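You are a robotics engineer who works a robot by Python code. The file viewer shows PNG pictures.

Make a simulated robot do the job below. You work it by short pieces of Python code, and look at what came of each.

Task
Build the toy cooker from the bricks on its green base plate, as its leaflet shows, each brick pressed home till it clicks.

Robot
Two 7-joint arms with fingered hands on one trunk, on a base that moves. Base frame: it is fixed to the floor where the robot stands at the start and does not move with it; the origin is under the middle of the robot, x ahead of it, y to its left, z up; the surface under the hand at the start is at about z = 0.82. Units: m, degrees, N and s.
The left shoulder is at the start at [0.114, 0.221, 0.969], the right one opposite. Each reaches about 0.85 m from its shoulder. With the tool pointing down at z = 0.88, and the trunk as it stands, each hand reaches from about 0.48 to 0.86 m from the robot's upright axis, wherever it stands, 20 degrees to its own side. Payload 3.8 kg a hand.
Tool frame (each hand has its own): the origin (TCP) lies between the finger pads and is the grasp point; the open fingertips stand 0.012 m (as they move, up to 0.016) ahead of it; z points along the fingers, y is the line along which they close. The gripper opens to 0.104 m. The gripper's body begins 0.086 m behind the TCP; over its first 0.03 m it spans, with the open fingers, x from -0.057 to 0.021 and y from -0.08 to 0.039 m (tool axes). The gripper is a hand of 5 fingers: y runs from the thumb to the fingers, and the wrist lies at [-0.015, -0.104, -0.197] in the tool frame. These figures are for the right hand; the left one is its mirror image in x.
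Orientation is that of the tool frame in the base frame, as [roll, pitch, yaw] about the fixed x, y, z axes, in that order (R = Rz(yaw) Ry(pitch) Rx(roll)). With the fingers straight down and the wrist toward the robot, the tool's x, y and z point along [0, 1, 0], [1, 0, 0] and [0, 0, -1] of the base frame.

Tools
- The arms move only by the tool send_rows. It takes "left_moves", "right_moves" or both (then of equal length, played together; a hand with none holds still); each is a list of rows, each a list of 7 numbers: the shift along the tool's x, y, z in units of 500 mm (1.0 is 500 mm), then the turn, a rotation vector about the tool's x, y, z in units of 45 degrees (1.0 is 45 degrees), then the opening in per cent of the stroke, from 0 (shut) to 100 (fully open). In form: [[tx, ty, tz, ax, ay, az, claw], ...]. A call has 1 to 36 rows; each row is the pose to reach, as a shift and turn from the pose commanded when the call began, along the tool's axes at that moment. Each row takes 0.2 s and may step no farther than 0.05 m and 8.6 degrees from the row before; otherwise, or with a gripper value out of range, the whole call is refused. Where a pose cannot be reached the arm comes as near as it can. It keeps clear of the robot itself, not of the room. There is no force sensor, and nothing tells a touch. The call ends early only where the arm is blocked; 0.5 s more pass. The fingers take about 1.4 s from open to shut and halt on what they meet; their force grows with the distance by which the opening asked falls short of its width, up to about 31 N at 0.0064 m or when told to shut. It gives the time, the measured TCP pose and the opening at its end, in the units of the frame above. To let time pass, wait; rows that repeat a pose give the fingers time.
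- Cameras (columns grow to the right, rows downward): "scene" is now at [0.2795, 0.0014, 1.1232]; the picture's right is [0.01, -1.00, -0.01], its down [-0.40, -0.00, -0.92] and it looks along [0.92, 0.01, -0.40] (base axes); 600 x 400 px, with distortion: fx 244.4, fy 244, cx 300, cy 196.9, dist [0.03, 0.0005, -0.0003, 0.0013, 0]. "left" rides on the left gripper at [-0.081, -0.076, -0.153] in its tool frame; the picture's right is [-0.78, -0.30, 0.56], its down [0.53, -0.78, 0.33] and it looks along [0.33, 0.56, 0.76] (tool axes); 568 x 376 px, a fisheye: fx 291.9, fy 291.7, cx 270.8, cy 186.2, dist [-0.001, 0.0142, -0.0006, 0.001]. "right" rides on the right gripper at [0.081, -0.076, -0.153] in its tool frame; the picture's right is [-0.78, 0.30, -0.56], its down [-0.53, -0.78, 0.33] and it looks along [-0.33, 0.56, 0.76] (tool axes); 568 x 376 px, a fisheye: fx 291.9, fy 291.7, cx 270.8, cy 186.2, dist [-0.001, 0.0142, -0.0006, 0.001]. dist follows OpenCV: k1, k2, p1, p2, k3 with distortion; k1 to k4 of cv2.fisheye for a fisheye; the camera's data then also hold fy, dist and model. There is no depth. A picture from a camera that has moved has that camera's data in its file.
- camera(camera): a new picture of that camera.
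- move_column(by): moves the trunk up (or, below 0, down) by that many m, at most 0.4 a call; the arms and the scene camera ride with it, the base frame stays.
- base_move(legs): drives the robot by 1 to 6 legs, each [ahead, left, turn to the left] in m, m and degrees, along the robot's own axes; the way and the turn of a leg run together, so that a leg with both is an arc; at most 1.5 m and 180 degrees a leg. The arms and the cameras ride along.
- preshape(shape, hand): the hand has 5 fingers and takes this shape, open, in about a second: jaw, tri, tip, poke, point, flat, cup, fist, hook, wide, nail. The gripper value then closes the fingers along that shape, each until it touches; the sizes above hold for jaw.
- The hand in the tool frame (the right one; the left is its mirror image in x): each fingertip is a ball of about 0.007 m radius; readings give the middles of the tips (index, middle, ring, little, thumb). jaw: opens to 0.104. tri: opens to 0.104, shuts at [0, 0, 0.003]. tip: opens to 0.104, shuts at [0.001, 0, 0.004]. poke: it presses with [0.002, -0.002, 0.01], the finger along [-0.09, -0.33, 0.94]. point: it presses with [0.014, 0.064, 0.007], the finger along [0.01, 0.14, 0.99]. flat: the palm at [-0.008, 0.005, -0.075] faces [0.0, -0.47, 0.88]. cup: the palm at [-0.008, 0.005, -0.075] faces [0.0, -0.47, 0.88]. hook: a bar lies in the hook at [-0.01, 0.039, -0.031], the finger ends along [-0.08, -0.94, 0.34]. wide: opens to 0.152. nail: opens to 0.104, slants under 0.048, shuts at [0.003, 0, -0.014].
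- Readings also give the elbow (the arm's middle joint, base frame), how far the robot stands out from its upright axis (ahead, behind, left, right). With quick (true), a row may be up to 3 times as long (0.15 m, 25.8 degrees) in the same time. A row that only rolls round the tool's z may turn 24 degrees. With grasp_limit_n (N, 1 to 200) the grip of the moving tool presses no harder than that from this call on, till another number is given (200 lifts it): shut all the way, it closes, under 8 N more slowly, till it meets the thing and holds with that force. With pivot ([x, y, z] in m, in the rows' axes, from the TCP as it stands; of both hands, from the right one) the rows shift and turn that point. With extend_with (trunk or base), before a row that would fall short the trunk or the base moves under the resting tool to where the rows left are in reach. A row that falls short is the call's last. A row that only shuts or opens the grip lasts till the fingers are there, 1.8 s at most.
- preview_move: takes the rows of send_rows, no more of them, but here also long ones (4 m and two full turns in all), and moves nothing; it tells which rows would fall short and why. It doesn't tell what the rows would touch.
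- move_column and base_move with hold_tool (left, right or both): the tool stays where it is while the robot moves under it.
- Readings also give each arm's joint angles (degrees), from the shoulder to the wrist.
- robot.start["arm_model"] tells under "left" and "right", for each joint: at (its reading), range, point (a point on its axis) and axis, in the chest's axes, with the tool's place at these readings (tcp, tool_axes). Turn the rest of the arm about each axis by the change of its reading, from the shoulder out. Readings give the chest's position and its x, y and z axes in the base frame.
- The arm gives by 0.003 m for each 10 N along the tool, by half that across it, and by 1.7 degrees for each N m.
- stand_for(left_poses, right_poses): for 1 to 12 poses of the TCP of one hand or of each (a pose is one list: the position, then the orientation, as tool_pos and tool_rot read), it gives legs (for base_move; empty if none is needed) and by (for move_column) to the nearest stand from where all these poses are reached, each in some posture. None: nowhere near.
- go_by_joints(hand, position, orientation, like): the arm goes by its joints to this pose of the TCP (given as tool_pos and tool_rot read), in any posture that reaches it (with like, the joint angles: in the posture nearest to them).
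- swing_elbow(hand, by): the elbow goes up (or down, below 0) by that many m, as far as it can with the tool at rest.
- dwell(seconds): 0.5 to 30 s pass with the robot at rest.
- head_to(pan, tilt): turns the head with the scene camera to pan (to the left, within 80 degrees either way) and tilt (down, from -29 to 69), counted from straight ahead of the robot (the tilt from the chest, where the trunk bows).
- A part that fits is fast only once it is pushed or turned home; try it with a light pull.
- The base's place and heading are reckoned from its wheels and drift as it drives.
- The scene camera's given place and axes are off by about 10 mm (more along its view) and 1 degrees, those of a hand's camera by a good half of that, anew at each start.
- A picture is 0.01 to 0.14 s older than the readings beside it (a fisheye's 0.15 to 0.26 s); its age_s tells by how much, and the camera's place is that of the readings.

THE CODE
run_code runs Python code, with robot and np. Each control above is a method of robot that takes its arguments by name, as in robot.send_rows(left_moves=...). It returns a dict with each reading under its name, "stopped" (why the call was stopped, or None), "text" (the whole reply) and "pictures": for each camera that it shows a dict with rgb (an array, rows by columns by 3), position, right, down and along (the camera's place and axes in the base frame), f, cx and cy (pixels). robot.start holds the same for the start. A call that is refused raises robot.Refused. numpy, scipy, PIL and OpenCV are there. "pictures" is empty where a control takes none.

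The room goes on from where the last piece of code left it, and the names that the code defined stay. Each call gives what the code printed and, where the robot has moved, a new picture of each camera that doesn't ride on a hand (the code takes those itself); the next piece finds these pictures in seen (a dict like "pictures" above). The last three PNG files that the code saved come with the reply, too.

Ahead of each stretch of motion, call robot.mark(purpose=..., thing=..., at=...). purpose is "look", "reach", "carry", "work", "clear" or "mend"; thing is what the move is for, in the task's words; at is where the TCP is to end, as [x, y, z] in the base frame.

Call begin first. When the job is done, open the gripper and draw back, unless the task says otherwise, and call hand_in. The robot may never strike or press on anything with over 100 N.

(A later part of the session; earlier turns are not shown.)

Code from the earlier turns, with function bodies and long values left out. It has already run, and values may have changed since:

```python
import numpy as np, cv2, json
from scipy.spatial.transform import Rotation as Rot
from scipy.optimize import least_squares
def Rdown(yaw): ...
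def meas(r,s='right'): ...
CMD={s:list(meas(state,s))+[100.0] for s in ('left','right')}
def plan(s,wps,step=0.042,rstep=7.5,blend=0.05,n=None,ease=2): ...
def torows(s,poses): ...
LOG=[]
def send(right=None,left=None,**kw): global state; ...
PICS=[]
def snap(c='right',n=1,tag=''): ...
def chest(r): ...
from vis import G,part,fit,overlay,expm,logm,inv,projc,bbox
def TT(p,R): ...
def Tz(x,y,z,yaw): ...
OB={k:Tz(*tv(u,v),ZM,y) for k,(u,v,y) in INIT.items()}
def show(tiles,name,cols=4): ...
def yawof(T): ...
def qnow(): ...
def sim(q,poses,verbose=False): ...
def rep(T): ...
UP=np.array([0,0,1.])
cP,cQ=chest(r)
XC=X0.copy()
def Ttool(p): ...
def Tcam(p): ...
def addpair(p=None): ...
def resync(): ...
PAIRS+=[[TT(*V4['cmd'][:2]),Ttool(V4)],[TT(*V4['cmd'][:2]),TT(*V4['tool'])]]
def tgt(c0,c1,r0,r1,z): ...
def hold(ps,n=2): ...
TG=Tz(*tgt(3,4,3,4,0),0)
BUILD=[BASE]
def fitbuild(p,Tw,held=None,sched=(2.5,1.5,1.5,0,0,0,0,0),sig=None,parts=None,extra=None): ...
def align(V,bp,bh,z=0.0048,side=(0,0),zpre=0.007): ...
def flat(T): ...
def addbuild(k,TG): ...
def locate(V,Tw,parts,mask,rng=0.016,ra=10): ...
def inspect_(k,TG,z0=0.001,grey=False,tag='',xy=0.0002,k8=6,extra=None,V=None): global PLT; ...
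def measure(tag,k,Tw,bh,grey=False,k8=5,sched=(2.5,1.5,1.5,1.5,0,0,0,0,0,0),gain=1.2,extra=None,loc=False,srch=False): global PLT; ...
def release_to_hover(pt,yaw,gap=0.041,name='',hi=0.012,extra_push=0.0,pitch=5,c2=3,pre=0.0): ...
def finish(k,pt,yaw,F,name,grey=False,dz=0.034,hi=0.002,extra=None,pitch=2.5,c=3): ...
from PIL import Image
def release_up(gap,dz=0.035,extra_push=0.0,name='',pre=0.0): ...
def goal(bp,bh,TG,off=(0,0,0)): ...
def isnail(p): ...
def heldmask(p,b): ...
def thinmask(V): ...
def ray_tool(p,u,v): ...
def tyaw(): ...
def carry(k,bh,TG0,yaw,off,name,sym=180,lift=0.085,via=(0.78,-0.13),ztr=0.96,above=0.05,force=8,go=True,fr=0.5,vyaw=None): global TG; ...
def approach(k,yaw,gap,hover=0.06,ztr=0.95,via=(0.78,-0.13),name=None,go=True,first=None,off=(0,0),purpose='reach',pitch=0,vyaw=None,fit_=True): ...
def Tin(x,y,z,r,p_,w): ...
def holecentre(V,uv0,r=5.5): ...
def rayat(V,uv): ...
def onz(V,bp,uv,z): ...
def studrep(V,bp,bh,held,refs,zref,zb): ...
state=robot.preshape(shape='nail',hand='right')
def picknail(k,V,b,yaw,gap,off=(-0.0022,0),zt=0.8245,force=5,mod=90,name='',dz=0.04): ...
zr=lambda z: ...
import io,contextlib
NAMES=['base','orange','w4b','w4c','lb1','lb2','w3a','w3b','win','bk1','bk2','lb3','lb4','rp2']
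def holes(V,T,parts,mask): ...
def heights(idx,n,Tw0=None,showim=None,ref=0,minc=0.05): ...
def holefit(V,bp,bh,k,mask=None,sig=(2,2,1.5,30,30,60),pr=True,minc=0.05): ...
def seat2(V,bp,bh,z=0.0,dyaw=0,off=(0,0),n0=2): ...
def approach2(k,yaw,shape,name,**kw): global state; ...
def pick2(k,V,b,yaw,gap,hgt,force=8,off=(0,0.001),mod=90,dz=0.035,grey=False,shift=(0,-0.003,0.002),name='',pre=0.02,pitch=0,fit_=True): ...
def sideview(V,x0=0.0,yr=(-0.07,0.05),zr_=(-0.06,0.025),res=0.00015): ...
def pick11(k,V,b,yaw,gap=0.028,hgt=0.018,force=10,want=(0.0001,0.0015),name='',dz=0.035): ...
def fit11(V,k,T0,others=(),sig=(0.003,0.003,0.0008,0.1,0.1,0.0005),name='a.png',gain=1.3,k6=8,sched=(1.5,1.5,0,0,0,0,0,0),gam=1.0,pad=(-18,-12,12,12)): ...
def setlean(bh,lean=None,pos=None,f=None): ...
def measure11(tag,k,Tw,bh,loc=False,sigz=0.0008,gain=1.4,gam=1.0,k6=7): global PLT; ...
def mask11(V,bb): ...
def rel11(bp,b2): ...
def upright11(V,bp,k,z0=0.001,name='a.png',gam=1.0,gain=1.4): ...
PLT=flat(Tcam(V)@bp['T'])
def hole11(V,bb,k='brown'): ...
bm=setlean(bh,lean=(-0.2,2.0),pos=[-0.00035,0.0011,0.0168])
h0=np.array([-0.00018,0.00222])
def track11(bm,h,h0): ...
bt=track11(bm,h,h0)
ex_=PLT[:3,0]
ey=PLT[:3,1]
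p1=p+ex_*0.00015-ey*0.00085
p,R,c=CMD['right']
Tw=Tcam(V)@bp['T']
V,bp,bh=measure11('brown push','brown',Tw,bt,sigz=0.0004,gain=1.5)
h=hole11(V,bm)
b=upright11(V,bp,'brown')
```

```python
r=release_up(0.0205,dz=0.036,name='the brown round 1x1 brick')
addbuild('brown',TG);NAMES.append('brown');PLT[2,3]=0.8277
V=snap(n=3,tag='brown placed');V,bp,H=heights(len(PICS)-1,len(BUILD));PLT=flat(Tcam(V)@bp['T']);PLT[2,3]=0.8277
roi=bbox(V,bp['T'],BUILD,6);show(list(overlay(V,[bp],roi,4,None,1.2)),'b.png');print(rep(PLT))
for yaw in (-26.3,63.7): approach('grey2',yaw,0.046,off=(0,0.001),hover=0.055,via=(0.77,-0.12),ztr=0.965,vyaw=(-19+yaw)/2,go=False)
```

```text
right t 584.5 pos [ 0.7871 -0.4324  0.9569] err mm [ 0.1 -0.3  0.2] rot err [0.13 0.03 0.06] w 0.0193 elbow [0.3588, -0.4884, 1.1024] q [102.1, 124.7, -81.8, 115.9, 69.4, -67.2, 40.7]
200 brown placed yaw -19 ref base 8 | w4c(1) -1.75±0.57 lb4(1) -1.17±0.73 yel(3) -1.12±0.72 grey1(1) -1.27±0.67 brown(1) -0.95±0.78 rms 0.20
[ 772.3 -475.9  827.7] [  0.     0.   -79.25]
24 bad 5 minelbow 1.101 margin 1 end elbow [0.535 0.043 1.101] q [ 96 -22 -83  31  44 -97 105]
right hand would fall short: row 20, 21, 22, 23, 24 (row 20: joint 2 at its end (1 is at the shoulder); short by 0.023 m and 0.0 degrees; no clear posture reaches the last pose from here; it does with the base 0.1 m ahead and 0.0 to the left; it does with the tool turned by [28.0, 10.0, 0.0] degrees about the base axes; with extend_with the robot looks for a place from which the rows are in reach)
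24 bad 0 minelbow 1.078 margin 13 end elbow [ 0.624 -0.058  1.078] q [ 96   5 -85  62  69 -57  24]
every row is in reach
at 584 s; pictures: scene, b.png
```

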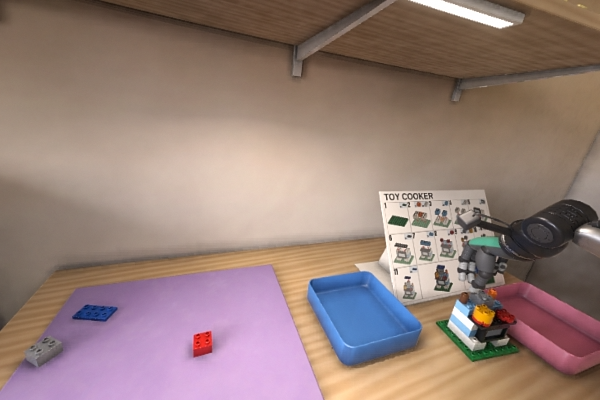

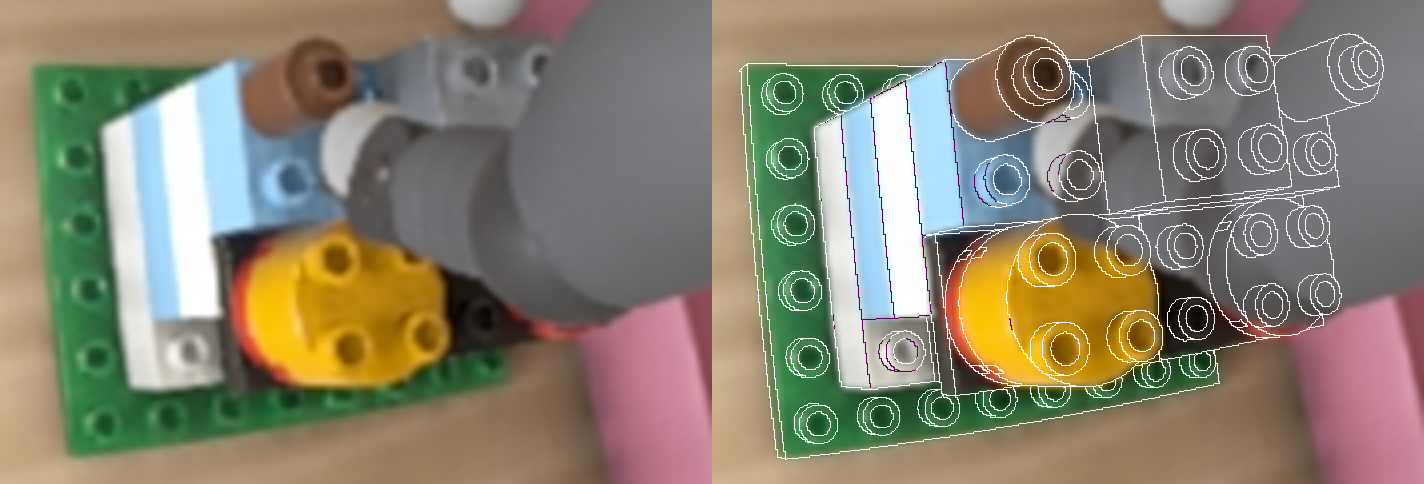

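```python
V,b=approach('grey2',63.7,0.046,name='the second grey 2x2 brick',off=(0,0.001),hover=0.055,via=(0.77,-0.12),ztr=0.965,vyaw=18)
print(V['tips'][[0,1,4]])
```

```text
24 bad 0 minelbow 1.077 margin 13 end elbow [ 0.624 -0.058  1.077] q [ 96   5 -84  62  68 -58  24]
every row is in reach
right t 589.3 pos [0.72   0.3645 0.8873] err mm [-0.  -1.3 -0.2] rot err [-0.22 -0.   -0.1 ] w 0.0445 elbow [0.6259, -0.0576, 1.0762] q [95.5, 5.0, -84.0, 62.1, 68.2, -58.0, 24.3]
grey2 world [718.7 364.5 832.7] [  0.09   0.06 -25.89] tool [ 1.3  0.1 55.4] [-179.66   -0.07  179.56] cost 0.239 step 0.02
[[ 0.0097  0.0295  0.0048]
 [-0.0094  0.0301  0.0041]
 [-0.0003 -0.0312  0.0028]]
at 589 s; pictures: scene, a.png
```

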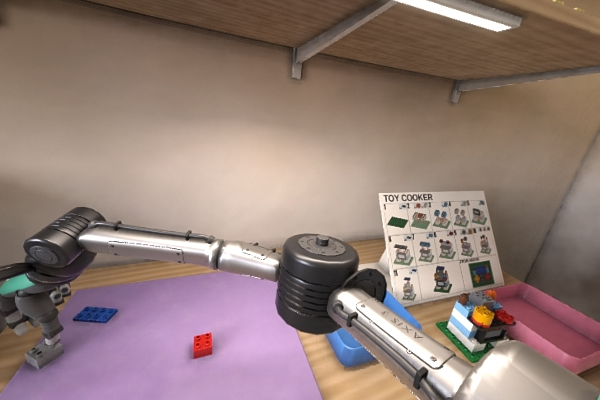

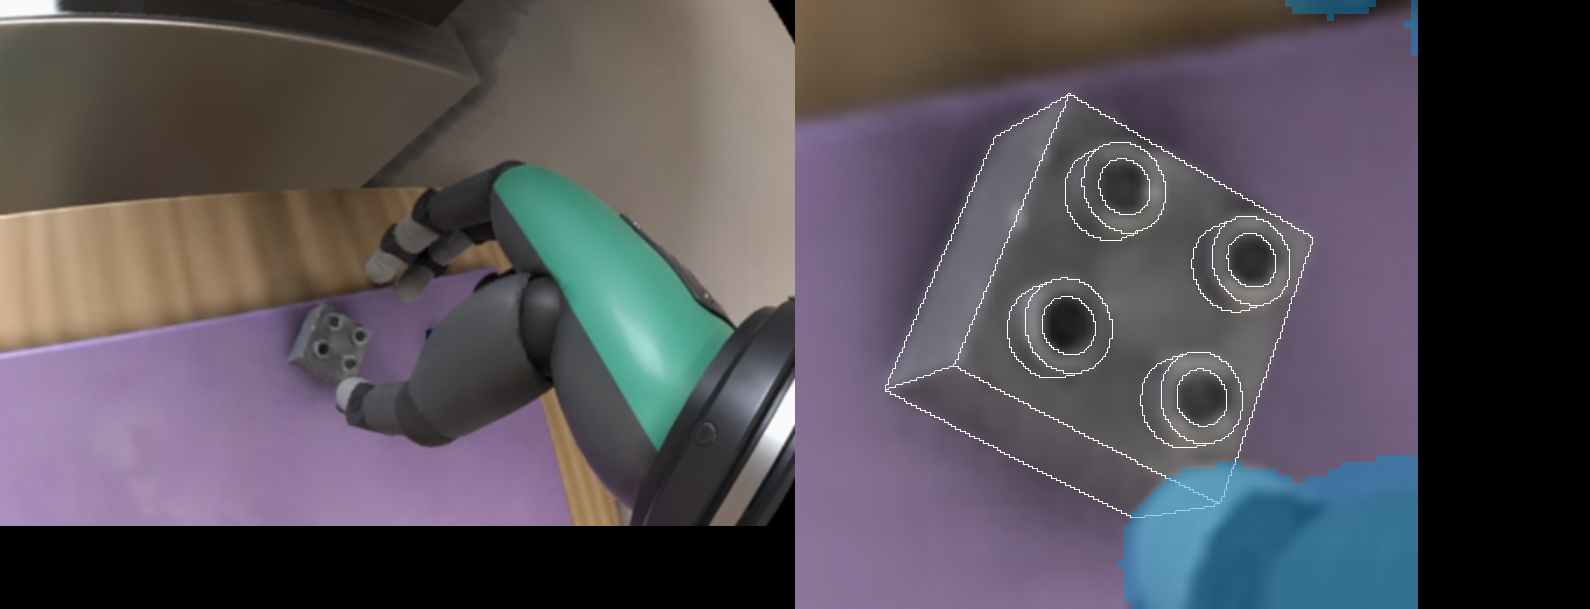

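```python
Vl,bh=pick2('grey2',V,b,64,0.042,hgt=0.0155,force=9,name='the second grey 2x2 brick')
carry('grey2',bh,Tz(*tgt(3,4,3,4,15),0),yawof(PLT)+90,off=(0,0,0.012),name='',sym=90,via=(0.77,-0.15),lift=0.06,ztr=0.98,above=0.008,force=9,go=False)
```

```text
grasp at [0.7191 0.3672 0.848 ] 64.1
right t 592.3 pos [0.7209 0.3675 0.8477] err mm [ 1.8  0.3 -0.3] rot err [-0.09  0.27 -0.03] w 0.026 elbow [0.6202, -0.0529, 1.0609] q [92.7, 4.1, -86.6, 60.2, 67.2, -53.8, 24.1]
[[0.009, 0.0191, 0.0037], [-0.0084, 0.0202, 0.0038], [-0.0004, -0.0222, 0.0032]]
right t 593.8 pos [0.7194 0.3664 0.883 ] err mm [ 0.3 -0.8  0. ] rot err [-0.14  0.18 -0.03] w 0.0256 elbow [0.6237, -0.0536, 1.073] q [95.3, 4.5, -84.3, 61.4, 68.4, -57.4, 23.8]
[[0.0087, 0.0203, 0.0046], [-0.0084, 0.0202, 0.0038], [-0.0004, -0.0222, 0.0032]]
held grey2 tool [-0.7 -0.2 15.5] [179.99   0.41 178.8 ] cost 0.304 sd [0.27 0.4  0.55 9.99 6.89 5.08] step [ 0.01  0.01  0.    0.33 -0.41 -0.01]
26 bad 0 minelbow 1.081 margin 18 end elbow [ 0.362 -0.491  1.104] q [102 124 -83  99  96 -61  -8]
every row is in reach
at 594 s; pictures: scene, a.png
```

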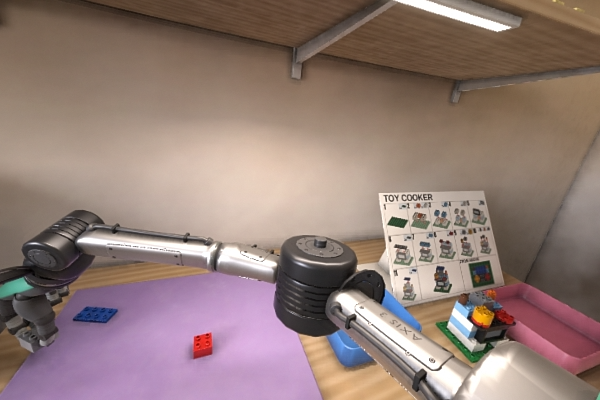

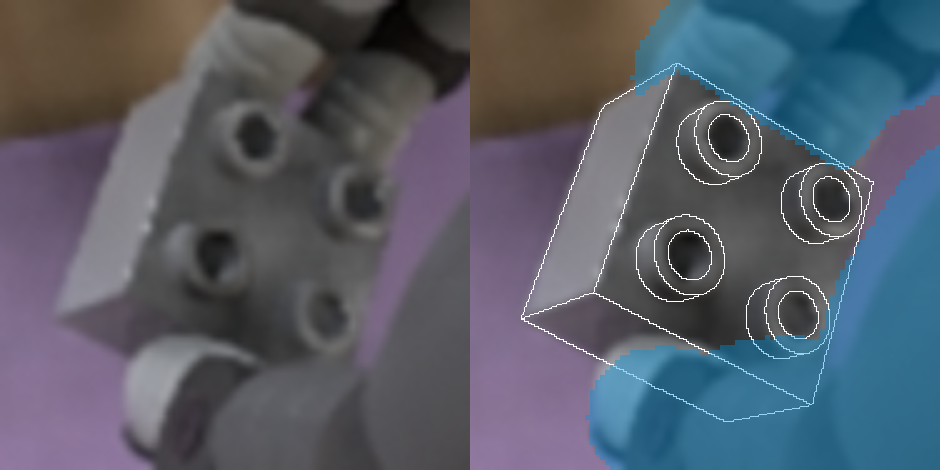

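```python
r=carry('grey2',bh,Tz(*tgt(3,4,3,4,15),0),yawof(PLT)+90,off=(0,0,0.011),name='the second grey 2x2 brick',sym=90,via=(0.77,-0.15),lift=0.06,ztr=0.98,above=0.008,force=9)
V,bp,bh=measure('grey2 over','grey2',PLT,bh,loc=True);o=holefit(V,bp,bh,'grey2',free=True,sig=(2,2,1.5,8,8,60))
```

```text
26 bad 0 minelbow 1.081 margin 18 end elbow [ 0.361 -0.491  1.104] q [102 124 -83 100  96 -61  -8]
every row is in reach
right t 599.8 pos [ 0.7888 -0.4719  0.9521] err mm [0.7 0.5 1.9] rot err [-0.09 -0.12  0.04] w 0.0254 elbow [0.3654, -0.4907, 1.1018] q [102.1, 124.2, -82.5, 99.4, 95.9, -61.5, -7.9]
build world [ 771.6 -476.1  828.1] [ -0.19  -0.02 -79.38] cost 0.352 sd [0.04 0.06 0.16 0.82 0.64 0.68] step [-0.   -0.    0.   -0.01  0.01  0.01]
held grey2 tool [-0.8 -0.1 15.1] [179.84   0.43 178.91] cost 0.323 sd [0.24 0.38 0.51 8.56 5.76 4.53] step [-0.    0.01  0.01  0.88  0.25  0.34]
REL (plate axes) [-1.4 -0.2 11.7] [-0.09 -0.12  0.18]
HOLES n 26 4 REL [-1.7 -0.6 11.9] [-0.31 -0.12  0.09] per mm higher [-0.53 -0.53] res [-0.06  0.09  0.2   0.06 -0.06 -0.11 -0.03 -0.04]
at 600 s; pictures: scene, b.png
```

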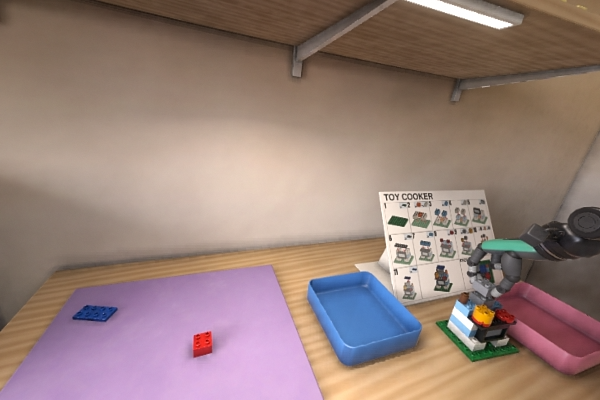

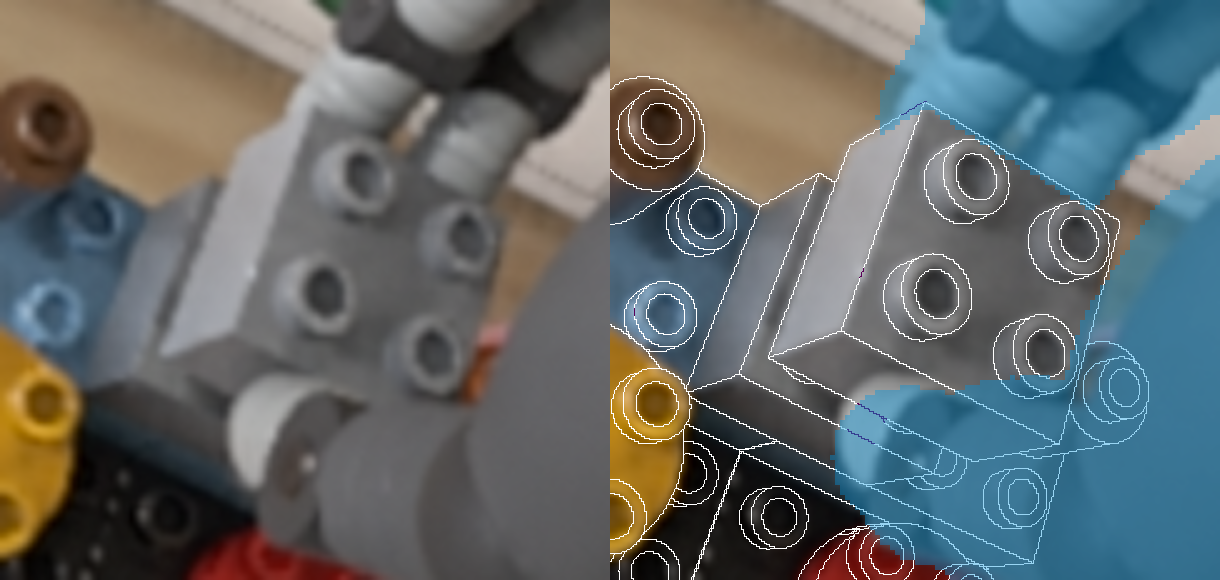

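```python
BT=np.array([-0.00035,0.0006,0])
Tw=align(V,bp,bh,z=0.0052,zpre=0.008)
V,bp,bh=measure('grey2 near','grey2',Tw,bh);o=holefit(V,bp,bh,'grey2',free=True,sig=(2,2,1.5,8,8,60))
```

```text
right t 600.9 pos [ 0.79   -0.4748  0.943 ] err mm [ 0.9 -0.8 -0.7] rot err [-0.22 -0.05  0.23] w 0.0254 elbow [0.3633, -0.4898, 1.1025] q [102.1, 124.2, -83.6, 98.8, 96.1, -60.5, -8.6]
build world [ 771.1 -477.7  828. ] [ -0.11   0.03 -79.44] cost 0.413 sd [0.04 0.06 0.16 0.79 0.63 0.67] step [-0.   -0.    0.    0.01 -0.02 -0.01]
held grey2 tool [-0.9 -0.1 15.1] [179.77   0.68 178.94] cost 0.354 sd [0.24 0.38 0.51 8.61 5.97 4.57] step [ 0.02  0.03 -0.06  0.06  0.34  0.32]
REL (plate axes) [0.7 0.8 5.1] [-0.19 -0.27  0.15]
HOLES n 26 4 REL [0.5 0.7 4.9] [-0.27 -0.31  0.08] per mm higher [-0.53 -0.53] res [-0.05  0.03  0.19  0.06 -0.01 -0.01 -0.08 -0.08]
at 601 s; pictures: scene, b.png
```

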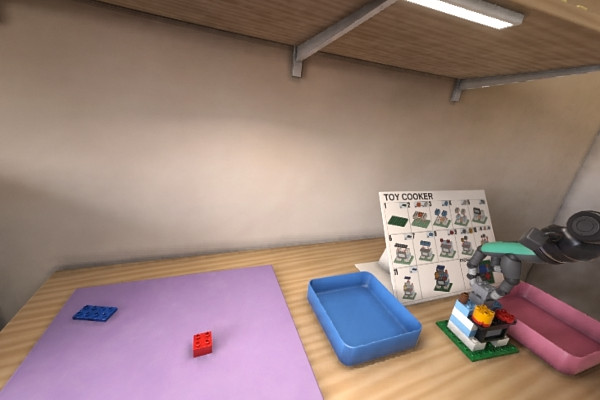

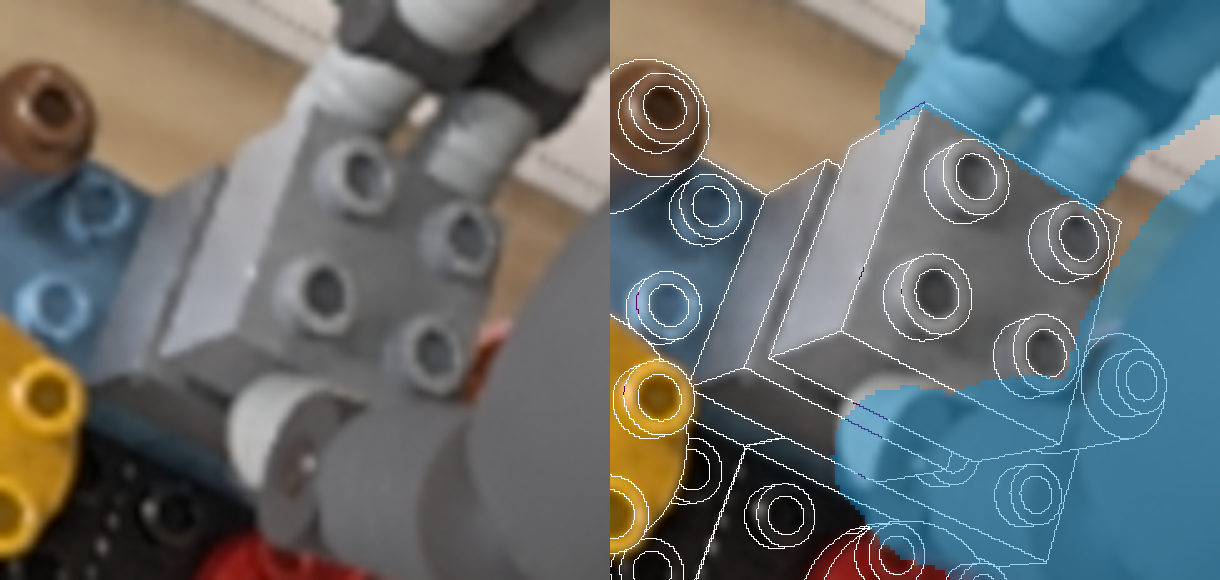

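```python
BT=np.array([-0.0005,0.0007,0])
robot.mark(purpose='work',thing='set the second grey 2x2 brick on its studs',at=[float(x) for x in goal(bp,bh,TG,(0,0,0))[:3,3]])
Tw=seat2(V,bp,bh,z=-0.0015,n0=0)
V,bp,bh=measure('grey2 seat','grey2',Tw,bh);o=holefit(V,bp,bh,'grey2',free=True,sig=(2,2,1.5,8,8,60))
b0_=dict(bh,T=o[0]['T']@TT([0,0,0.0028],np.eye(3))@TG);o2=holefit(V,o[0],b0_,'grey2',free=True,sig=(0.2,0.2,3,40,40,20))
```

```text
right t 602.4 pos [ 0.7907 -0.4735  0.9401] err mm [1.8 0.4 3. ] rot err [-0.17 -0.26 -0.13] w 0.0255 elbow [0.3622, -0.491, 1.0974] q [102.2, 124.4, -84.5, 99.0, 96.2, -59.2, -8.2]
build world [ 772.9 -477.6  826.7] [  0.    -0.07 -79.41] cost 0.371 sd [0.04 0.06 0.15 0.77 0.61 0.64] step [-0.   -0.    0.01  0.03 -0.02  0.  ]
held grey2 tool [-1.5  0.  14.9] [179.71   1.61 178.26] cost 0.322 sd [0.28 0.45 0.56 9.96 6.51 4.83] step [-0.01 -0.03  0.03 -0.75 -0.11 -0.09]
REL (plate axes) [1.  0.8 2.1] [ 0.12 -0.83  0.33]
HOLES n 26 4 REL [0.8 0.9 1.4] [ 0.   -0.7   0.73] per mm higher [-0.53 -0.54] res [-0.1  -0.02  0.08  0.13  0.02 -0.03  0.   -0.06]
HOLES n 26 4 REL [0.  0.  2.4] [-0.72 -0.02  0.61] per mm higher [-0.53 -0.54] res [-0.05 -0.09  0.02  0.03  0.08  0.13 -0.04 -0.04]
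at 602 s; pictures: scene, b.png
```

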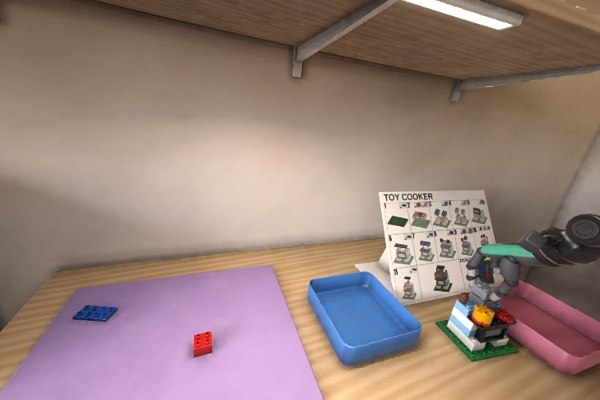

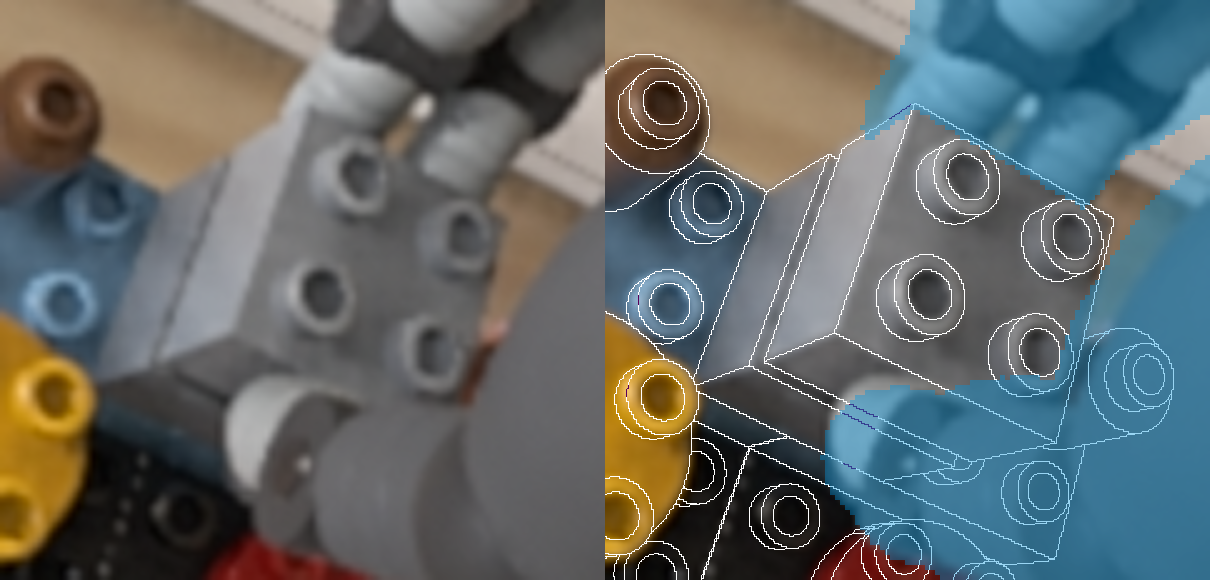

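```python
CONT=0.0075;pt=tgt(3,4,3,4,18)+[0,0.0003,0]
r=release_to_hover(pt,0,gap=0.041,name='the second grey 2x2 brick',pitch=4.5,c2=3,hi=0.016,extra_push=0.001)
V,bp,b=inspect_('grey2',TG,0.003,xy=0.0006);o=holefit(V,bp,b,'grey2',sig=(0.3,0.3,3,20,20,20))
```

```text
right t 607.1 pos [ 0.7892 -0.4765  0.9698] err mm [ 0.3 -1.9  0.2] rot err [ 0.05 -0.29 -0.09] w 0.0076 elbow [0.3531, -0.4893, 1.0974] q [105.3, 126.4, -82.3, 100.5, 96.8, -60.0, -10.5]
build world [ 772.8 -476.8  828.1] [ -0.06   0.01 -79.41] cost 0.381 sd [0.05 0.06 0.18 0.85 0.69 0.71] step [ 0.   -0.   -0.   -0.03  0.02  0.  ]
PLACED grey2 [0.5 0.2 2.8] [-0.81 -0.34  0.26] cost 0.292 sd [0.24 0.3  0.49 7.71 6.53 3.17]
corner gaps mm [([-16.0, 0.0], 3.0), ([-16.0, 32.0], 2.5), ([16.0, 0.0], 3.2), ([16.0, 32.0], 2.7)]
HOLES n 29 1 REL [1.  0.5 1. ] [-1.07 -0.83 -0.01] per mm higher [-0.45 -0.55] res [0.02 0.02]
at 607 s; pictures: scene, b.png
```

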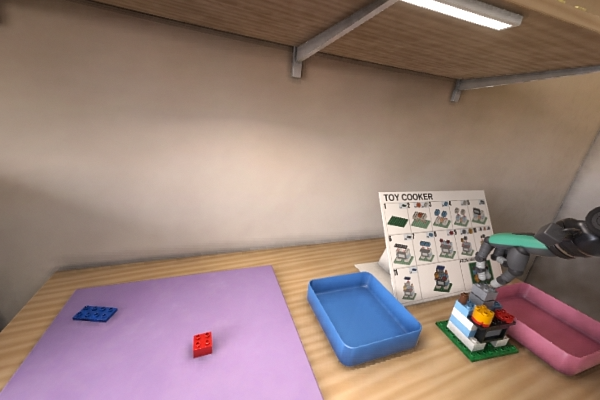

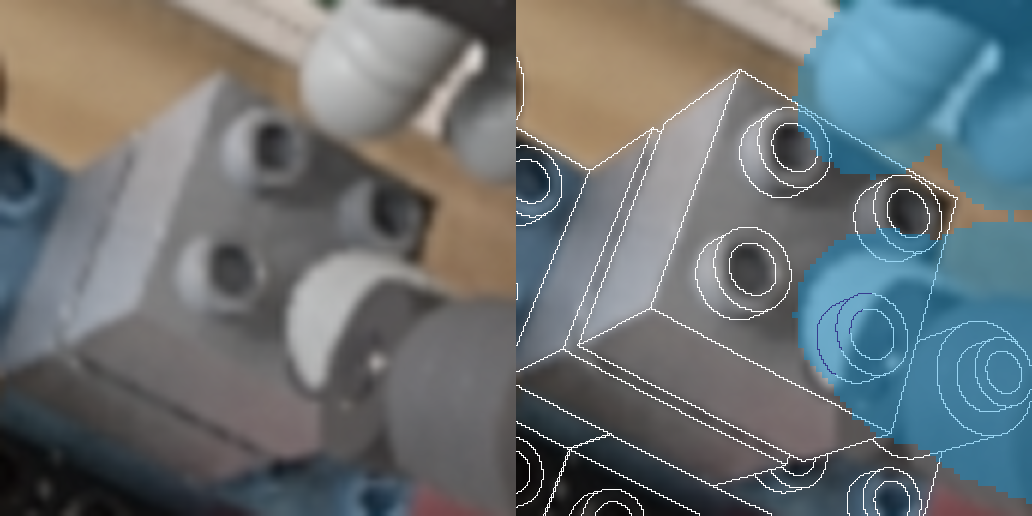

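```python
V,bp,b=finish('grey2',pt,0,39,'the second grey 2x2 brick',pitch=4.5,hi=0.003,dz=0.03)
o=holefit(V,bp,b,'grey2',sig=(0.1,0.1,3,10,10,10))
addbuild('grey2',TG);NAMES.append('grey2');PLT[2,3]=0.8277;o=heights(len(PICS)-1,len(BUILD));print(rep(PLT))
```

```text
right t 609.0 pos [ 0.7899 -0.4719  0.9562] err mm [ 1.   1.9 12.9] rot err [-0.01 -1.02  0.01] w 0.0043 elbow [0.3524, -0.4886, 1.0956] q [105.1, 126.9, -84.9, 101.0, 96.5, -56.6, -10.9]
press: tcp over nominal contact mm [1.  1.9 1.2] [[0.0078, 0.0081, 0.0028], [-0.0084, 0.0079, 0.003], [-0.0012, -0.006, 0.0024]]
right t 610.7 pos [ 0.7911 -0.4721  0.985 ] err mm [ 1.2 -0.2 -1.2] rot err [ 0.02 -0.1   0.01] w 0.0027 elbow [0.3556, -0.4903, 1.0996] q [103.8, 125.5, -79.0, 100.0, 97.4, -62.1, -9.6]
build world [ 757.2 -473.5  827.5] [ -0.18   0.13 -77.03] cost 0.399 sd [0.06 0.08 0.18 0.97 0.79 0.8 ] step [ 0.    0.01 -0.01  0.09  0.    0.02]
PLACED grey2 [ 0.1 -0.1 -0.8] [-0.88  0.9   0.37] cost 0.311 sd [0.16 0.15 0.34 6.57 6.56 3.06]
corner gaps mm [([-16.0, 0.0], -0.3), ([-16.0, 32.0], -0.7), ([16.0, 0.0], -0.8), ([16.0, 32.0], -1.3)]
HOLES n 30 4 REL [ 0.4  0.1 -1.4] [-0.96  0.42  0.47] per mm higher [-0.4  -0.38] res [-0.    0.    0.09  0.22 -0.01 -0.33 -0.02  0.07]
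207 grey2  yaw 11 ref base 13 | bk1(1) 0.14±0.77 bk2(2) -0.59±0.60 lb3(1) -1.97±0.56 lb4(3) -1.60±0.63 rp2(4) -0.82±0.51 yel(4) -0.96±0.79 o11(1) -0.52±0.55 brown(1) -0.98±0.71 grey2(4) -1.07±0.61 rms 0.16
[ 757.2 -473.5  827.7] [  0.     0.   -77.03]
at 611 s; pictures: scene, b.png
```

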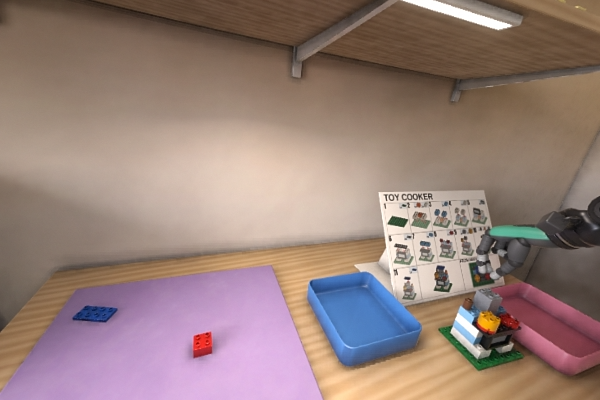

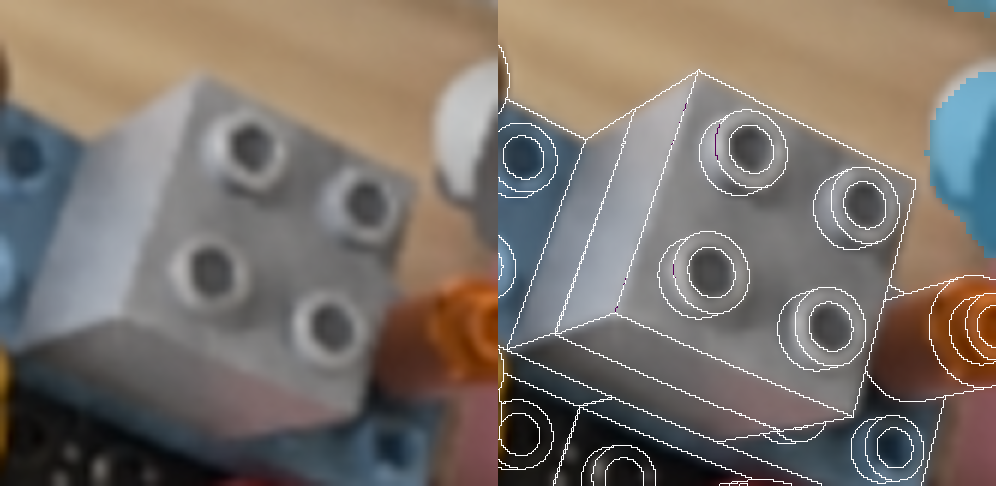

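```python
def studres(idx,n=None,Tw=None,k=4):
    V=PICS[idx];parts=BUILD[:n];mk=thinmask(V) if isnail(V) else heldmask(V,None)
    with contextlib.redirect_stdout(io.StringIO()):
        Tw=locate(V,PLT if Tw is None else Tw,parts,mk,rng=0.02,ra=8);bp,_,_=fitbuild(V,Tw,None,parts=parts,sched=(2.5,2.5,1.5,1.5,0,0,0,0))
    H=[h for h in holes(V,bp['T'],parts,mk) if h[3]>0.05];X=np.array([h[1] for h in H]);U=np.array([h[2] for h in H]);I=np.array([h[0] for h in H]);X[I==0,2]+=0.0005
    def f(x):
        T=bp['T']@expm(x*1e-3);return np.r_[(projc(V,X@T[:3,:3].T+T[:3,3])-U).ravel()/0.2,x[3:5]/5]
    s=least_squares(f,np.zeros(6),loss='cauchy');b2=dict(bp,T=bp['T']@expm(s.x*1e-3))
    print(idx,V['tag'])
    for i in sorted(set(I)):
        out=[]
        for x,u in zip(X[I==i],U[I==i]):
            q,d=onz(V,b2,u,x[2]);out.append('c%dr%d(%.2f,%.2f)'%(round(x[0]/0.016+3.5),round(x[1]/0.016+2.5),*((q-x[:2])*1000)))
        print('  ',NAMES[i],' '.join(out) if i else np.round(np.std([onz(V,b2,u,x[2])[0]-x[:2] for x,u in zip(X[I==i],U[I==i])],axis=0)*1000,2),'per mm up',np.round(d,2))
    return V,b2
V,b2=studres(len(PICS)-1);o=studres(192,len(BUILD)-2,Tz(0.772,-0.478,0.8277,-79.4))
roi=bbox(V,b2['T'],BUILD,6);show(list(overlay(V,[b2],roi,4,None,1.4)),'b.png')
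```

```text
207 grey2 
   base [0.2  0.23] per mm up [0.43 0.04]
   bk1 c3r1(0.24,0.22) per mm up [0.28 0.12]
   bk2 c4r1(0.02,-0.01) c4r2(0.08,0.25) per mm up [0.35 0.19]
   lb3 c6r3(-0.55,-0.39) per mm up [0.51 0.27]
   lb4 c1r3(-0.19,-0.22) c2r3(-0.18,-0.16) c2r4(-0.06,-0.15) per mm up [0.22 0.35]
   rp2 c5r1(-0.03,0.02) c5r2(0.09,0.11) c6r1(0.03,-0.02) c6r2(-0.11,-0.01) per mm up [0.5 0.2]
   yel c1r1(0.09,-0.01) c1r2(-0.12,0.01) c2r1(0.04,0.02) c2r2(-0.04,0.10) per mm up [0.23 0.21]
   o11 c6r4(0.08,0.35) per mm up [0.56 0.38]
   brown c1r4(0.02,0.01) per mm up [0.16 0.38]
   grey2 c3r3(0.21,0.06) c3r4(-0.19,-0.09) c4r3(0.06,-0.11) c4r4(-0.19,-0.03) per mm up [0.44 0.42]
192 o11 placed
   base [0.49 1.06] per mm up [0.35 0.06]
   bk1 c3r1(-0.20,-0.40) c3r2(0.06,0.35) per mm up [0.14 0.23]
   bk2 c4r1(0.01,-0.12) c4r2(-0.03,0.15) per mm up [0.22 0.23]
   lb3 c6r3(0.01,0.13) per mm up [0.4  0.33]
   lb4 c1r3(0.08,0.05) c1r4(0.21,0.12) c2r3(0.03,-0.05) c2r4(0.01,-0.01) per mm up [0.06 0.42]
   rp2 c5r1(-0.08,-0.01) c5r2(-0.13,-0.07) c6r1(0.03,0.04) c6r2(0.09,-0.04) per mm up [0.39 0.24]
   yel c1r1(-0.00,0.03) c1r2(-0.02,0.05) c2r1(-0.01,-0.03) c2r2(0.03,0.03) per mm up [0.07 0.26]
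   grey1 c3r3(0.06,-0.13) c3r4(-0.04,-0.07) c4r3(0.01,-0.08) c4r4(-0.12,0.05) per mm up [0.26 0.46]
   o11 c6r4(0.01,0.07) per mm up [0.45 0.46]
at 611 s; pictures: b.png
```

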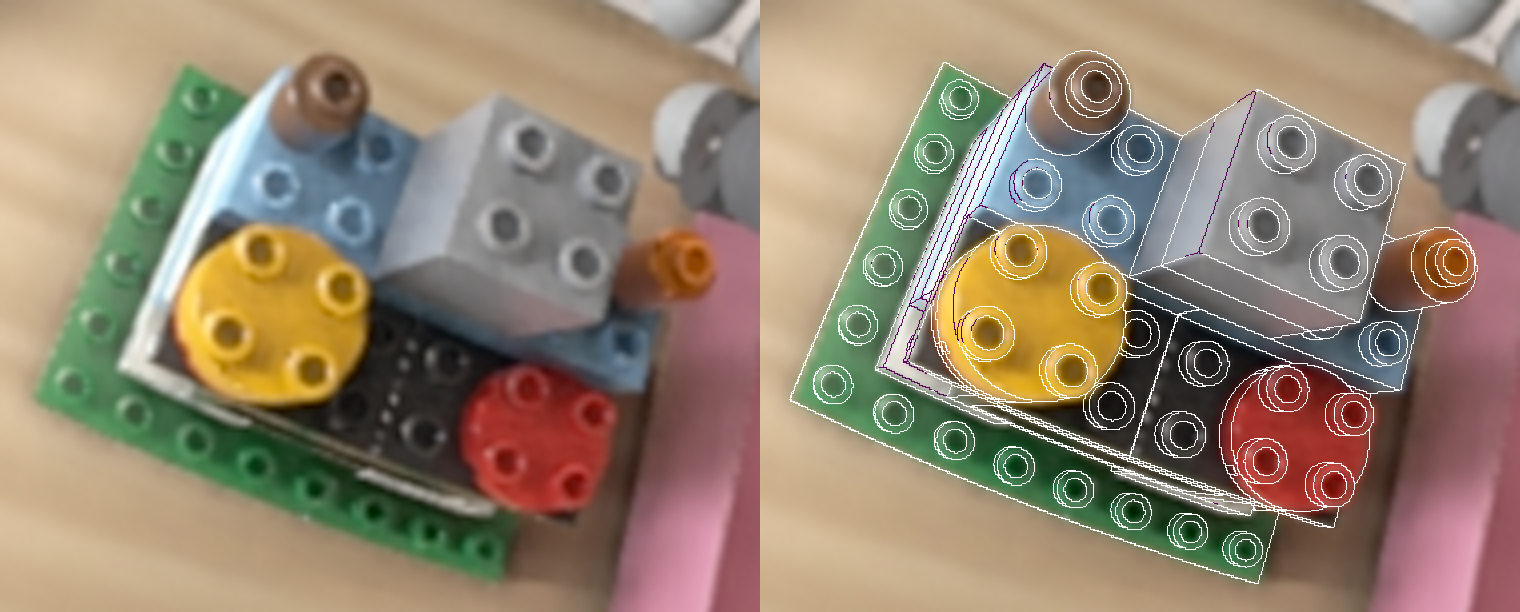

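```python
p=OB['blue'][:3,3].copy();yaw=-6.3;R=Rdown(yaw)
for z in (0.8675,0.8245):
    pp=np.r_[p[:2],z]+R@[-0.0025,0,0]
    ps=hold(plan('right',[(np.r_[0.78,-0.12,0.98],Rdown(5),40),(pp+0.06*UP,R,40),(pp,R,40)],blend=0.07))
    print(z,len(ps),sim(qnow(),ps)[1]);print(robot.preview_move(right_moves=torows('right',ps[:36]))['text'].split('\n')[0])
eul=lambda R:[float(x) for x in Rot.from_matrix(R).as_euler('xyz',degrees=True)]
pb=(PLT@np.r_[tgt(2,5,3,4,18),1])[:3]
poses=[[float(x) for x in np.r_[p[:2],z]]+eul(R) for z in (0.8245,0.90)]+[[float(x) for x in pb+UP*z]+eul(Rdown(yawof(PLT)+90)) for z in (-0.01,0.05)]
print(robot.stand_for(right_poses=poses)['text'])
print(state['text'])
```

```text
0.8675 25 bad 5 minelbow 1.084 margin 1 end elbow [0.534 0.043 1.084] q [ 97 -22 -90  16  51 -75  78]
right hand would fall short: row 21, 22, 23, 24, 25 (row 21: joint 2 at its end (1 is at the shoulder); short by 0.009 m and 0.0 degrees; the last pose is in reach with the trunk moved by -0.05 m; with extend_with the robot looks for a place from which the rows are in reach)
0.8245 25 bad 5 minelbow 1.063 margin 1 end elbow [0.532 0.042 1.063] q [ 92 -22 -90  16  48 -71  80]
right hand would fall short: row 21, 22, 23, 24, 25 (row 21: joint 2 at its end (1 is at the shoulder); short by 0.011 m and 0.0 degrees; the last pose is in reach with the trunk moved by -0.05 m; with extend_with the robot looks for a place from which the rows are in reach)
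legs: [[0.075, 0.0, 0.0], [0.0, 0.0, 30.0]]
by: 0.0
time: 610.7
left_tool_pos: [0.4837, 0.3553, 1.3521]
left_tool_rot: [135.0, 0.0, 117.0]
left_width: 0.0299
left_shape: jaw
left_fingertips: [[-0.0053, 0.0229, 0.0041], [0.0105, 0.0222, 0.0044], [0.0273, 0.0235, 0.0001], [0.0427, 0.0257, -0.0118], [0.0, -0.0228, 0.0034]]
left_joint angles: [115.4, 53.7, -31.7, 123.3, 59.5, -103.7, 46.4]
left_elbow: [0.2128, 0.4783, 1.1699]
right_tool_pos: [0.7911, -0.4721, 0.985]
right_tool_rot: [175.4, 0.0, 100.6]
right_width: 0.0027
right_shape: tri
right_fingertips: [[0.0096, 0.0091, 0.0036], [-0.0096, 0.0087, 0.0044], [-0.0251, -0.0064, -0.0561], [-0.0374, -0.0079, -0.0615], [-0.0004, -0.0103, 0.0026]]
right_joint angles: [103.8, 125.5, -79.0, 100.0, 97.4, -62.1, -9.6]
right_elbow: [0.3556, -0.4903, 1.0996]
right joints allow a turn about the tool's z of: [110.0, -90.0]
trunk travel left (down, up): [-0.185, 0.271]
robot x, y, heading: [0.203, -0.0321, 27.3]
stands out: [0.455, 0.363, 0.526, 0.725]
chest position: [0.2305, -0.0174, 1.1083]
chest axes: [[0.8705, 0.452, -0.1946], [-0.4608, 0.8875, 0.0002], [0.1728, 0.0895, 0.9809]]
head pan, tilt: [-33.0, 10.0]
at 611 s; pictures: scene
```

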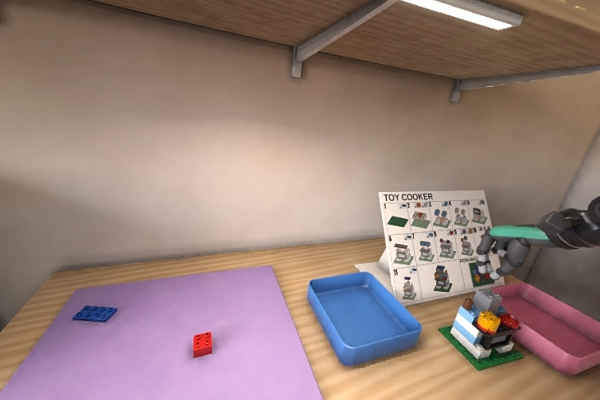

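```python
print(robot.start['chest position'],robot.start['chest axes'],robot.start['trunk travel left (down, up)'])
seen_=set()
for r_ in LOG:
    key=tuple(np.round(r_['chest position'],2))
    if key not in seen_: seen_.add(key);print(r_['time'],r_['chest position'],r_['chest axes'][0],r_['robot x, y, heading'],r_['trunk travel left (down, up)'])
print(cP,cQ)
```

```text
[0.0776, -0.0006, 0.9846] [[0.9295, 0.0, -0.3689], [0.0, 1.0, 0.0], [0.3689, 0.0, 0.9295]] [-0.075, 0.381]
10.5 [0.2757, 0.0033, 0.9843] [0.8248, 0.4283, -0.3691] [0.203, -0.0321, 27.3] [-0.075, 0.381]
49.0 [0.2308, -0.0195, 1.1102] [0.871, 0.4523, -0.1917] [0.203, -0.0321, 27.3] [-0.185, 0.271]
159.5 [0.2266, -0.0149, 1.1072] [0.8712, 0.4514, -0.193] [0.203, -0.0321, 27.3] [-0.185, 0.271]
[ 0.2309 -0.0195  1.1101] [[ 0.871  -0.4608  0.1703]
 [ 0.4523  0.8875  0.0884]
 [-0.1919  0.      0.9814]]
at 611 s; pictures: none, as the robot has not moved
```

```python
cP0,cQ0=cP.copy(),cQ.copy();cPl=np.array([0.2757,0.0033,0.9843]);cQl=Rot.from_euler('z',27.3,degrees=True).as_matrix()@Rot.from_euler('y',21.66,degrees=True).as_matrix()
keepC=list(CMD['right'])
try:
    for by in (-0.03,-0.04,-0.05,-0.06,-0.08):
        f=-by/0.11;cP=cP0+(cPl-cP0)*f;cQ=cQ0@Rot.from_rotvec(Rot.from_matrix(cQ0.T@cQl).as_rotvec()*f).as_matrix()
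        CMD['right']=list(keepC);pp=np.r_[p[:2],0.8245]+R@[-0.0025,0,0]
        ps=hold(plan('right',[(np.r_[0.78,-0.12,0.98],Rdown(5),40),(pp+0.09*UP,R,40),(pp,R,40)],blend=0.07))
        q_,txt=sim(qnow(),ps);print(by,'pick ',txt)
        CMD['right']=[pp,R,0];Rb=Rdown(yawof(PLT)+90)
        ps=hold(plan('right',[(pp+0.09*UP,R,0),(np.r_[0.78,-0.12,0.98],Rdown(5),0),(pb+0.05*UP,Rb,0),(pb-0.015*UP,Rb,0)],blend=0.07))
        q_,txt=sim(q_,ps);print(by,'place',txt)
finally:
    cP,cQ=cP0,cQ0;CMD['right']=keepC
```

```text
-0.03 pick  bad 4 minelbow 1.044 margin 1 end elbow [0.546 0.049 1.044] q [ 99 -22 -90  18  50 -77  79]
-0.03 place bad 1 minelbow 1.035 margin 1 end elbow [ 0.358 -0.483  1.035] q [116 128 -85 102  93 -70 -12]
-0.04 pick  bad 0 minelbow 1.029 margin 4 end elbow [0.563 0.041 1.029] q [ 98 -19 -78  25  38 -82  79]
-0.04 place bad 0 minelbow 1.031 margin 4 end elbow [ 0.35  -0.481  1.074] q [100 130 -77 102 103 -62 -14]
-0.05 pick  bad 0 minelbow 1.018 margin 5 end elbow [0.576 0.035 1.018] q [ 99 -17 -76  30  37 -85  80]
-0.05 place bad 0 minelbow 1.018 margin 5 end elbow [ 0.352 -0.478  1.066] q [100 130 -75 102 104 -64 -14]
-0.06 pick  bad 0 minelbow 1.005 margin 2 end elbow [0.587 0.031 1.007] q [100 -15 -75  34  36 -88  80]
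-0.06 place bad 0 minelbow 1.005 margin 2 end elbow [ 0.354 -0.476  1.057] q [101 130 -73 101 105 -65 -15]
-0.08 pick  bad 0 minelbow 0.984 margin 1 end elbow [0.605 0.026 0.995] q [105 -12 -77  40  40 -91  82]
-0.08 place bad 0 minelbow 1.001 margin 1 end elbow [ 0.365 -0.474  1.017] q [109 129 -70 100 102 -73 -14]
at 611 s; pictures: none, as the robot has not moved
```

```python
last=None
for r_ in LOG:
    key=tuple(np.round(r_['left_elbow'],2))
    if last is None or np.abs(np.array(key)-last).max()>0.02: print(r_['time'],r_['left_elbow'],r_['left_tool_pos'],r_['trunk travel left (down, up)']);last=np.array(key)
Vg=[p_ for p_ in PICS if p_['tag']=='grey2 hover'][0]
for uv in ((10,14),(200,22),(340,57),(262,133),(10,153)):
    o_,d_=ray_tool(Vg,*uv);T_=Ttool(Vg);o_=(T_@np.r_[o_,1])[:3];d_=T_[:3,:3]@d_
    print(uv,[np.round(o_+d_*(y_-o_[1])/d_[1],3).tolist() for y_ in (0.5,0.6)],'on counter',np.round(o_+d_*(0.83-o_[2])/d_[2],3))
S0=np.array(Image.open('pics/000_scene.png'));Lc=robot.camera(camera='left')['pictures']['left']['rgb']
show([cv2.resize(S0,None,fx=1.4,fy=1.4),cv2.resize(Lc,None,fx=1.4,fy=1.4)],'a.png')
```

```text
10.5 [0.2263, 0.4609, 1.1339] [0.5199, 0.3593, 1.3227] [-0.075, 0.381]
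49.0 [0.2121, 0.4756, 1.1715] [0.484, 0.3544, 1.3505] [-0.185, 0.271]
(10, 14) [[0.52, 0.5, 0.881], [0.461, 0.6, 0.791]] on counter [0.487 0.557 0.83 ]
(200, 22) [[0.659, 0.5, 0.913], [0.682, 0.6, 0.841]] on counter [0.685 0.615 0.83 ]
(340, 57) [[0.77, 0.5, 0.934], [0.858, 0.6, 0.876]] on counter [0.926 0.677 0.83 ]
(262, 133) [[0.778, 0.5, 0.802], [0.87, 0.6, 0.666]] on counter [0.759 0.48  0.83 ]
(10, 153) [[0.475, 0.5, 0.641], [0.39, 0.6, 0.409]] on counter [0.545 0.418 0.83 ]
at 611 s; pictures: a.png
```

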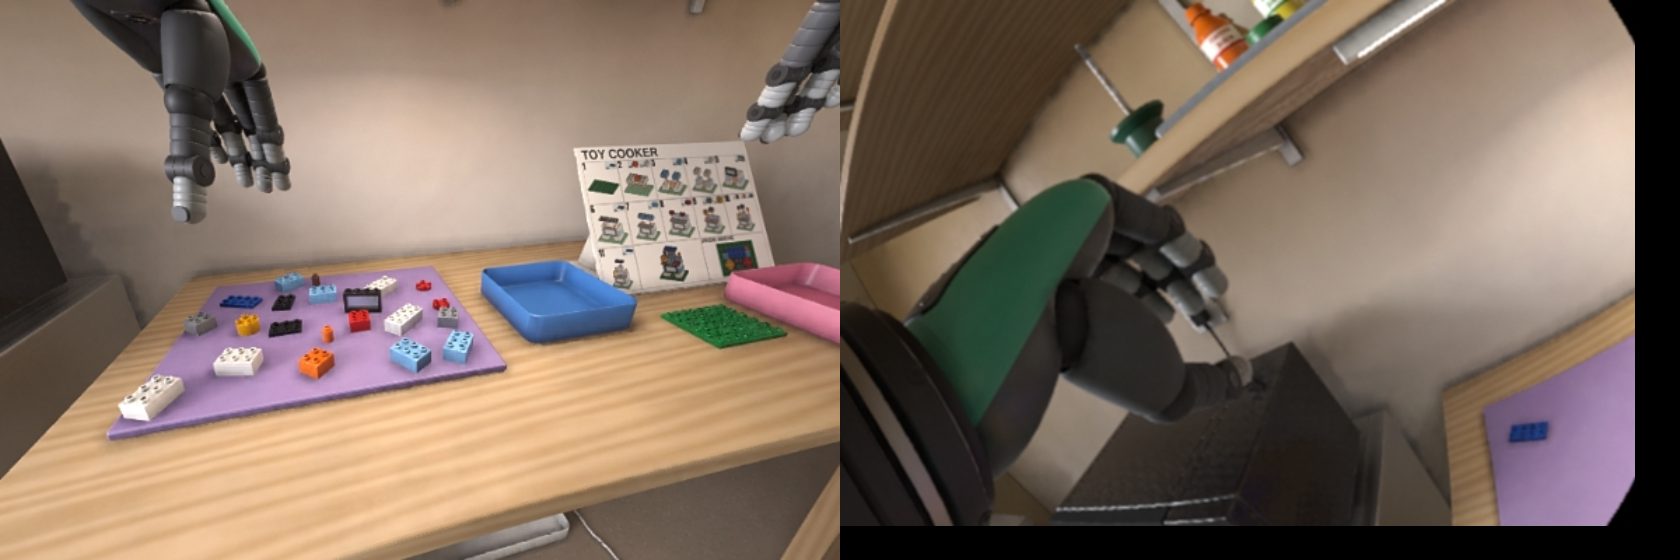

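```python
robot.mark(purpose='reach',thing='the blue 2x4 plate',at=[0.806,0.344,0.8245])
before=meas(state);r=robot.move_column(by=-0.05,hold_tool='right');state=r;LOG.append({k:v for k,v in r.items() if k!='pictures'})
print(r['stopped'],r['text'][:400]);print(np.round((meas(r)[0]-before[0])*1000,1),r['left_tool_pos'],r['left_elbow'],r['right_elbow'],r['right_joint angles'],r['trunk travel left (down, up)'])
cP,cQ=chest(r);pm,Rm=meas(r);print('cmd-meas',np.round((CMD['right'][0]-pm)*1000,1),np.round(np.degrees(Rot.from_matrix(Rm@CMD['right'][1].T).as_rotvec()),2))
PAIRS.clear();addpair();Vx=snap(n=2,tag='after column');addpair(Vx);print(resync())
approach('blue',-6.3,0.10249,off=(-0.0025,0),hover=0.035,via=(0.78,-0.12),ztr=0.975,vyaw=5,go=False)
pp=np.r_[p[:2],0.8245]+R@[-0.0025,0,0]
ps=hold(plan('right',[(np.r_[0.78,-0.12,0.98],Rdown(5),40),(pp+0.09*UP,R,40),(pp-0.002*UP,R,40)],blend=0.07))
print(sim(qnow(),ps)[1]);print(robot.preview_move(right_moves=torows('right',ps[:36]))['text'].split('\n')[0])
```

```text
None time: 612.2
left_tool_pos: [0.482, 0.3554, 1.3017]
left_tool_rot: [135.3, -0.1, 116.9]
left_width: 0.0299
left_shape: jaw
left_fingertips: [[-0.0053, 0.0229, 0.0041], [0.0105, 0.0222, 0.0044], [0.0273, 0.0235, 0.0001], [0.0427, 0.0257, -0.0118], [0.0, -0.0228, 0.0034]]
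left_joint angles: [114.6, 43.5, -20.7, 123.7, 53.2, -115.1, 41.2]
left_elbow: [0.2792, 0.4756, 1.1099]
right_tool_pos: [0.7886, -
[-2.5 -0.3  2.2] [0.482, 0.3554, 1.3017] [0.2792, 0.4756, 1.1099] [0.3709, -0.4792, 1.0533] [107.2, 125.4, -69.6, 98.1, 99.4, -70.9, -10.0] [-0.135, 0.321]
cmd-meas [ 1.3  0.5 -1. ] [ 0.14 -0.18  0.01]
[-0.0006 -0.0002  0.0022  0.0024 -0.0027 -0.0004]
25 bad 0 minelbow 1.031 margin 6 end elbow [0.574 0.037 1.043] q [103 -17 -76  29  40 -87  78]
every row is in reach
bad 0 minelbow 1.022 margin 6 end elbow [0.572 0.036 1.022] q [ 99 -17 -79  29  39 -84  80]
every row is in reach
at 612 s; pictures: scene
```

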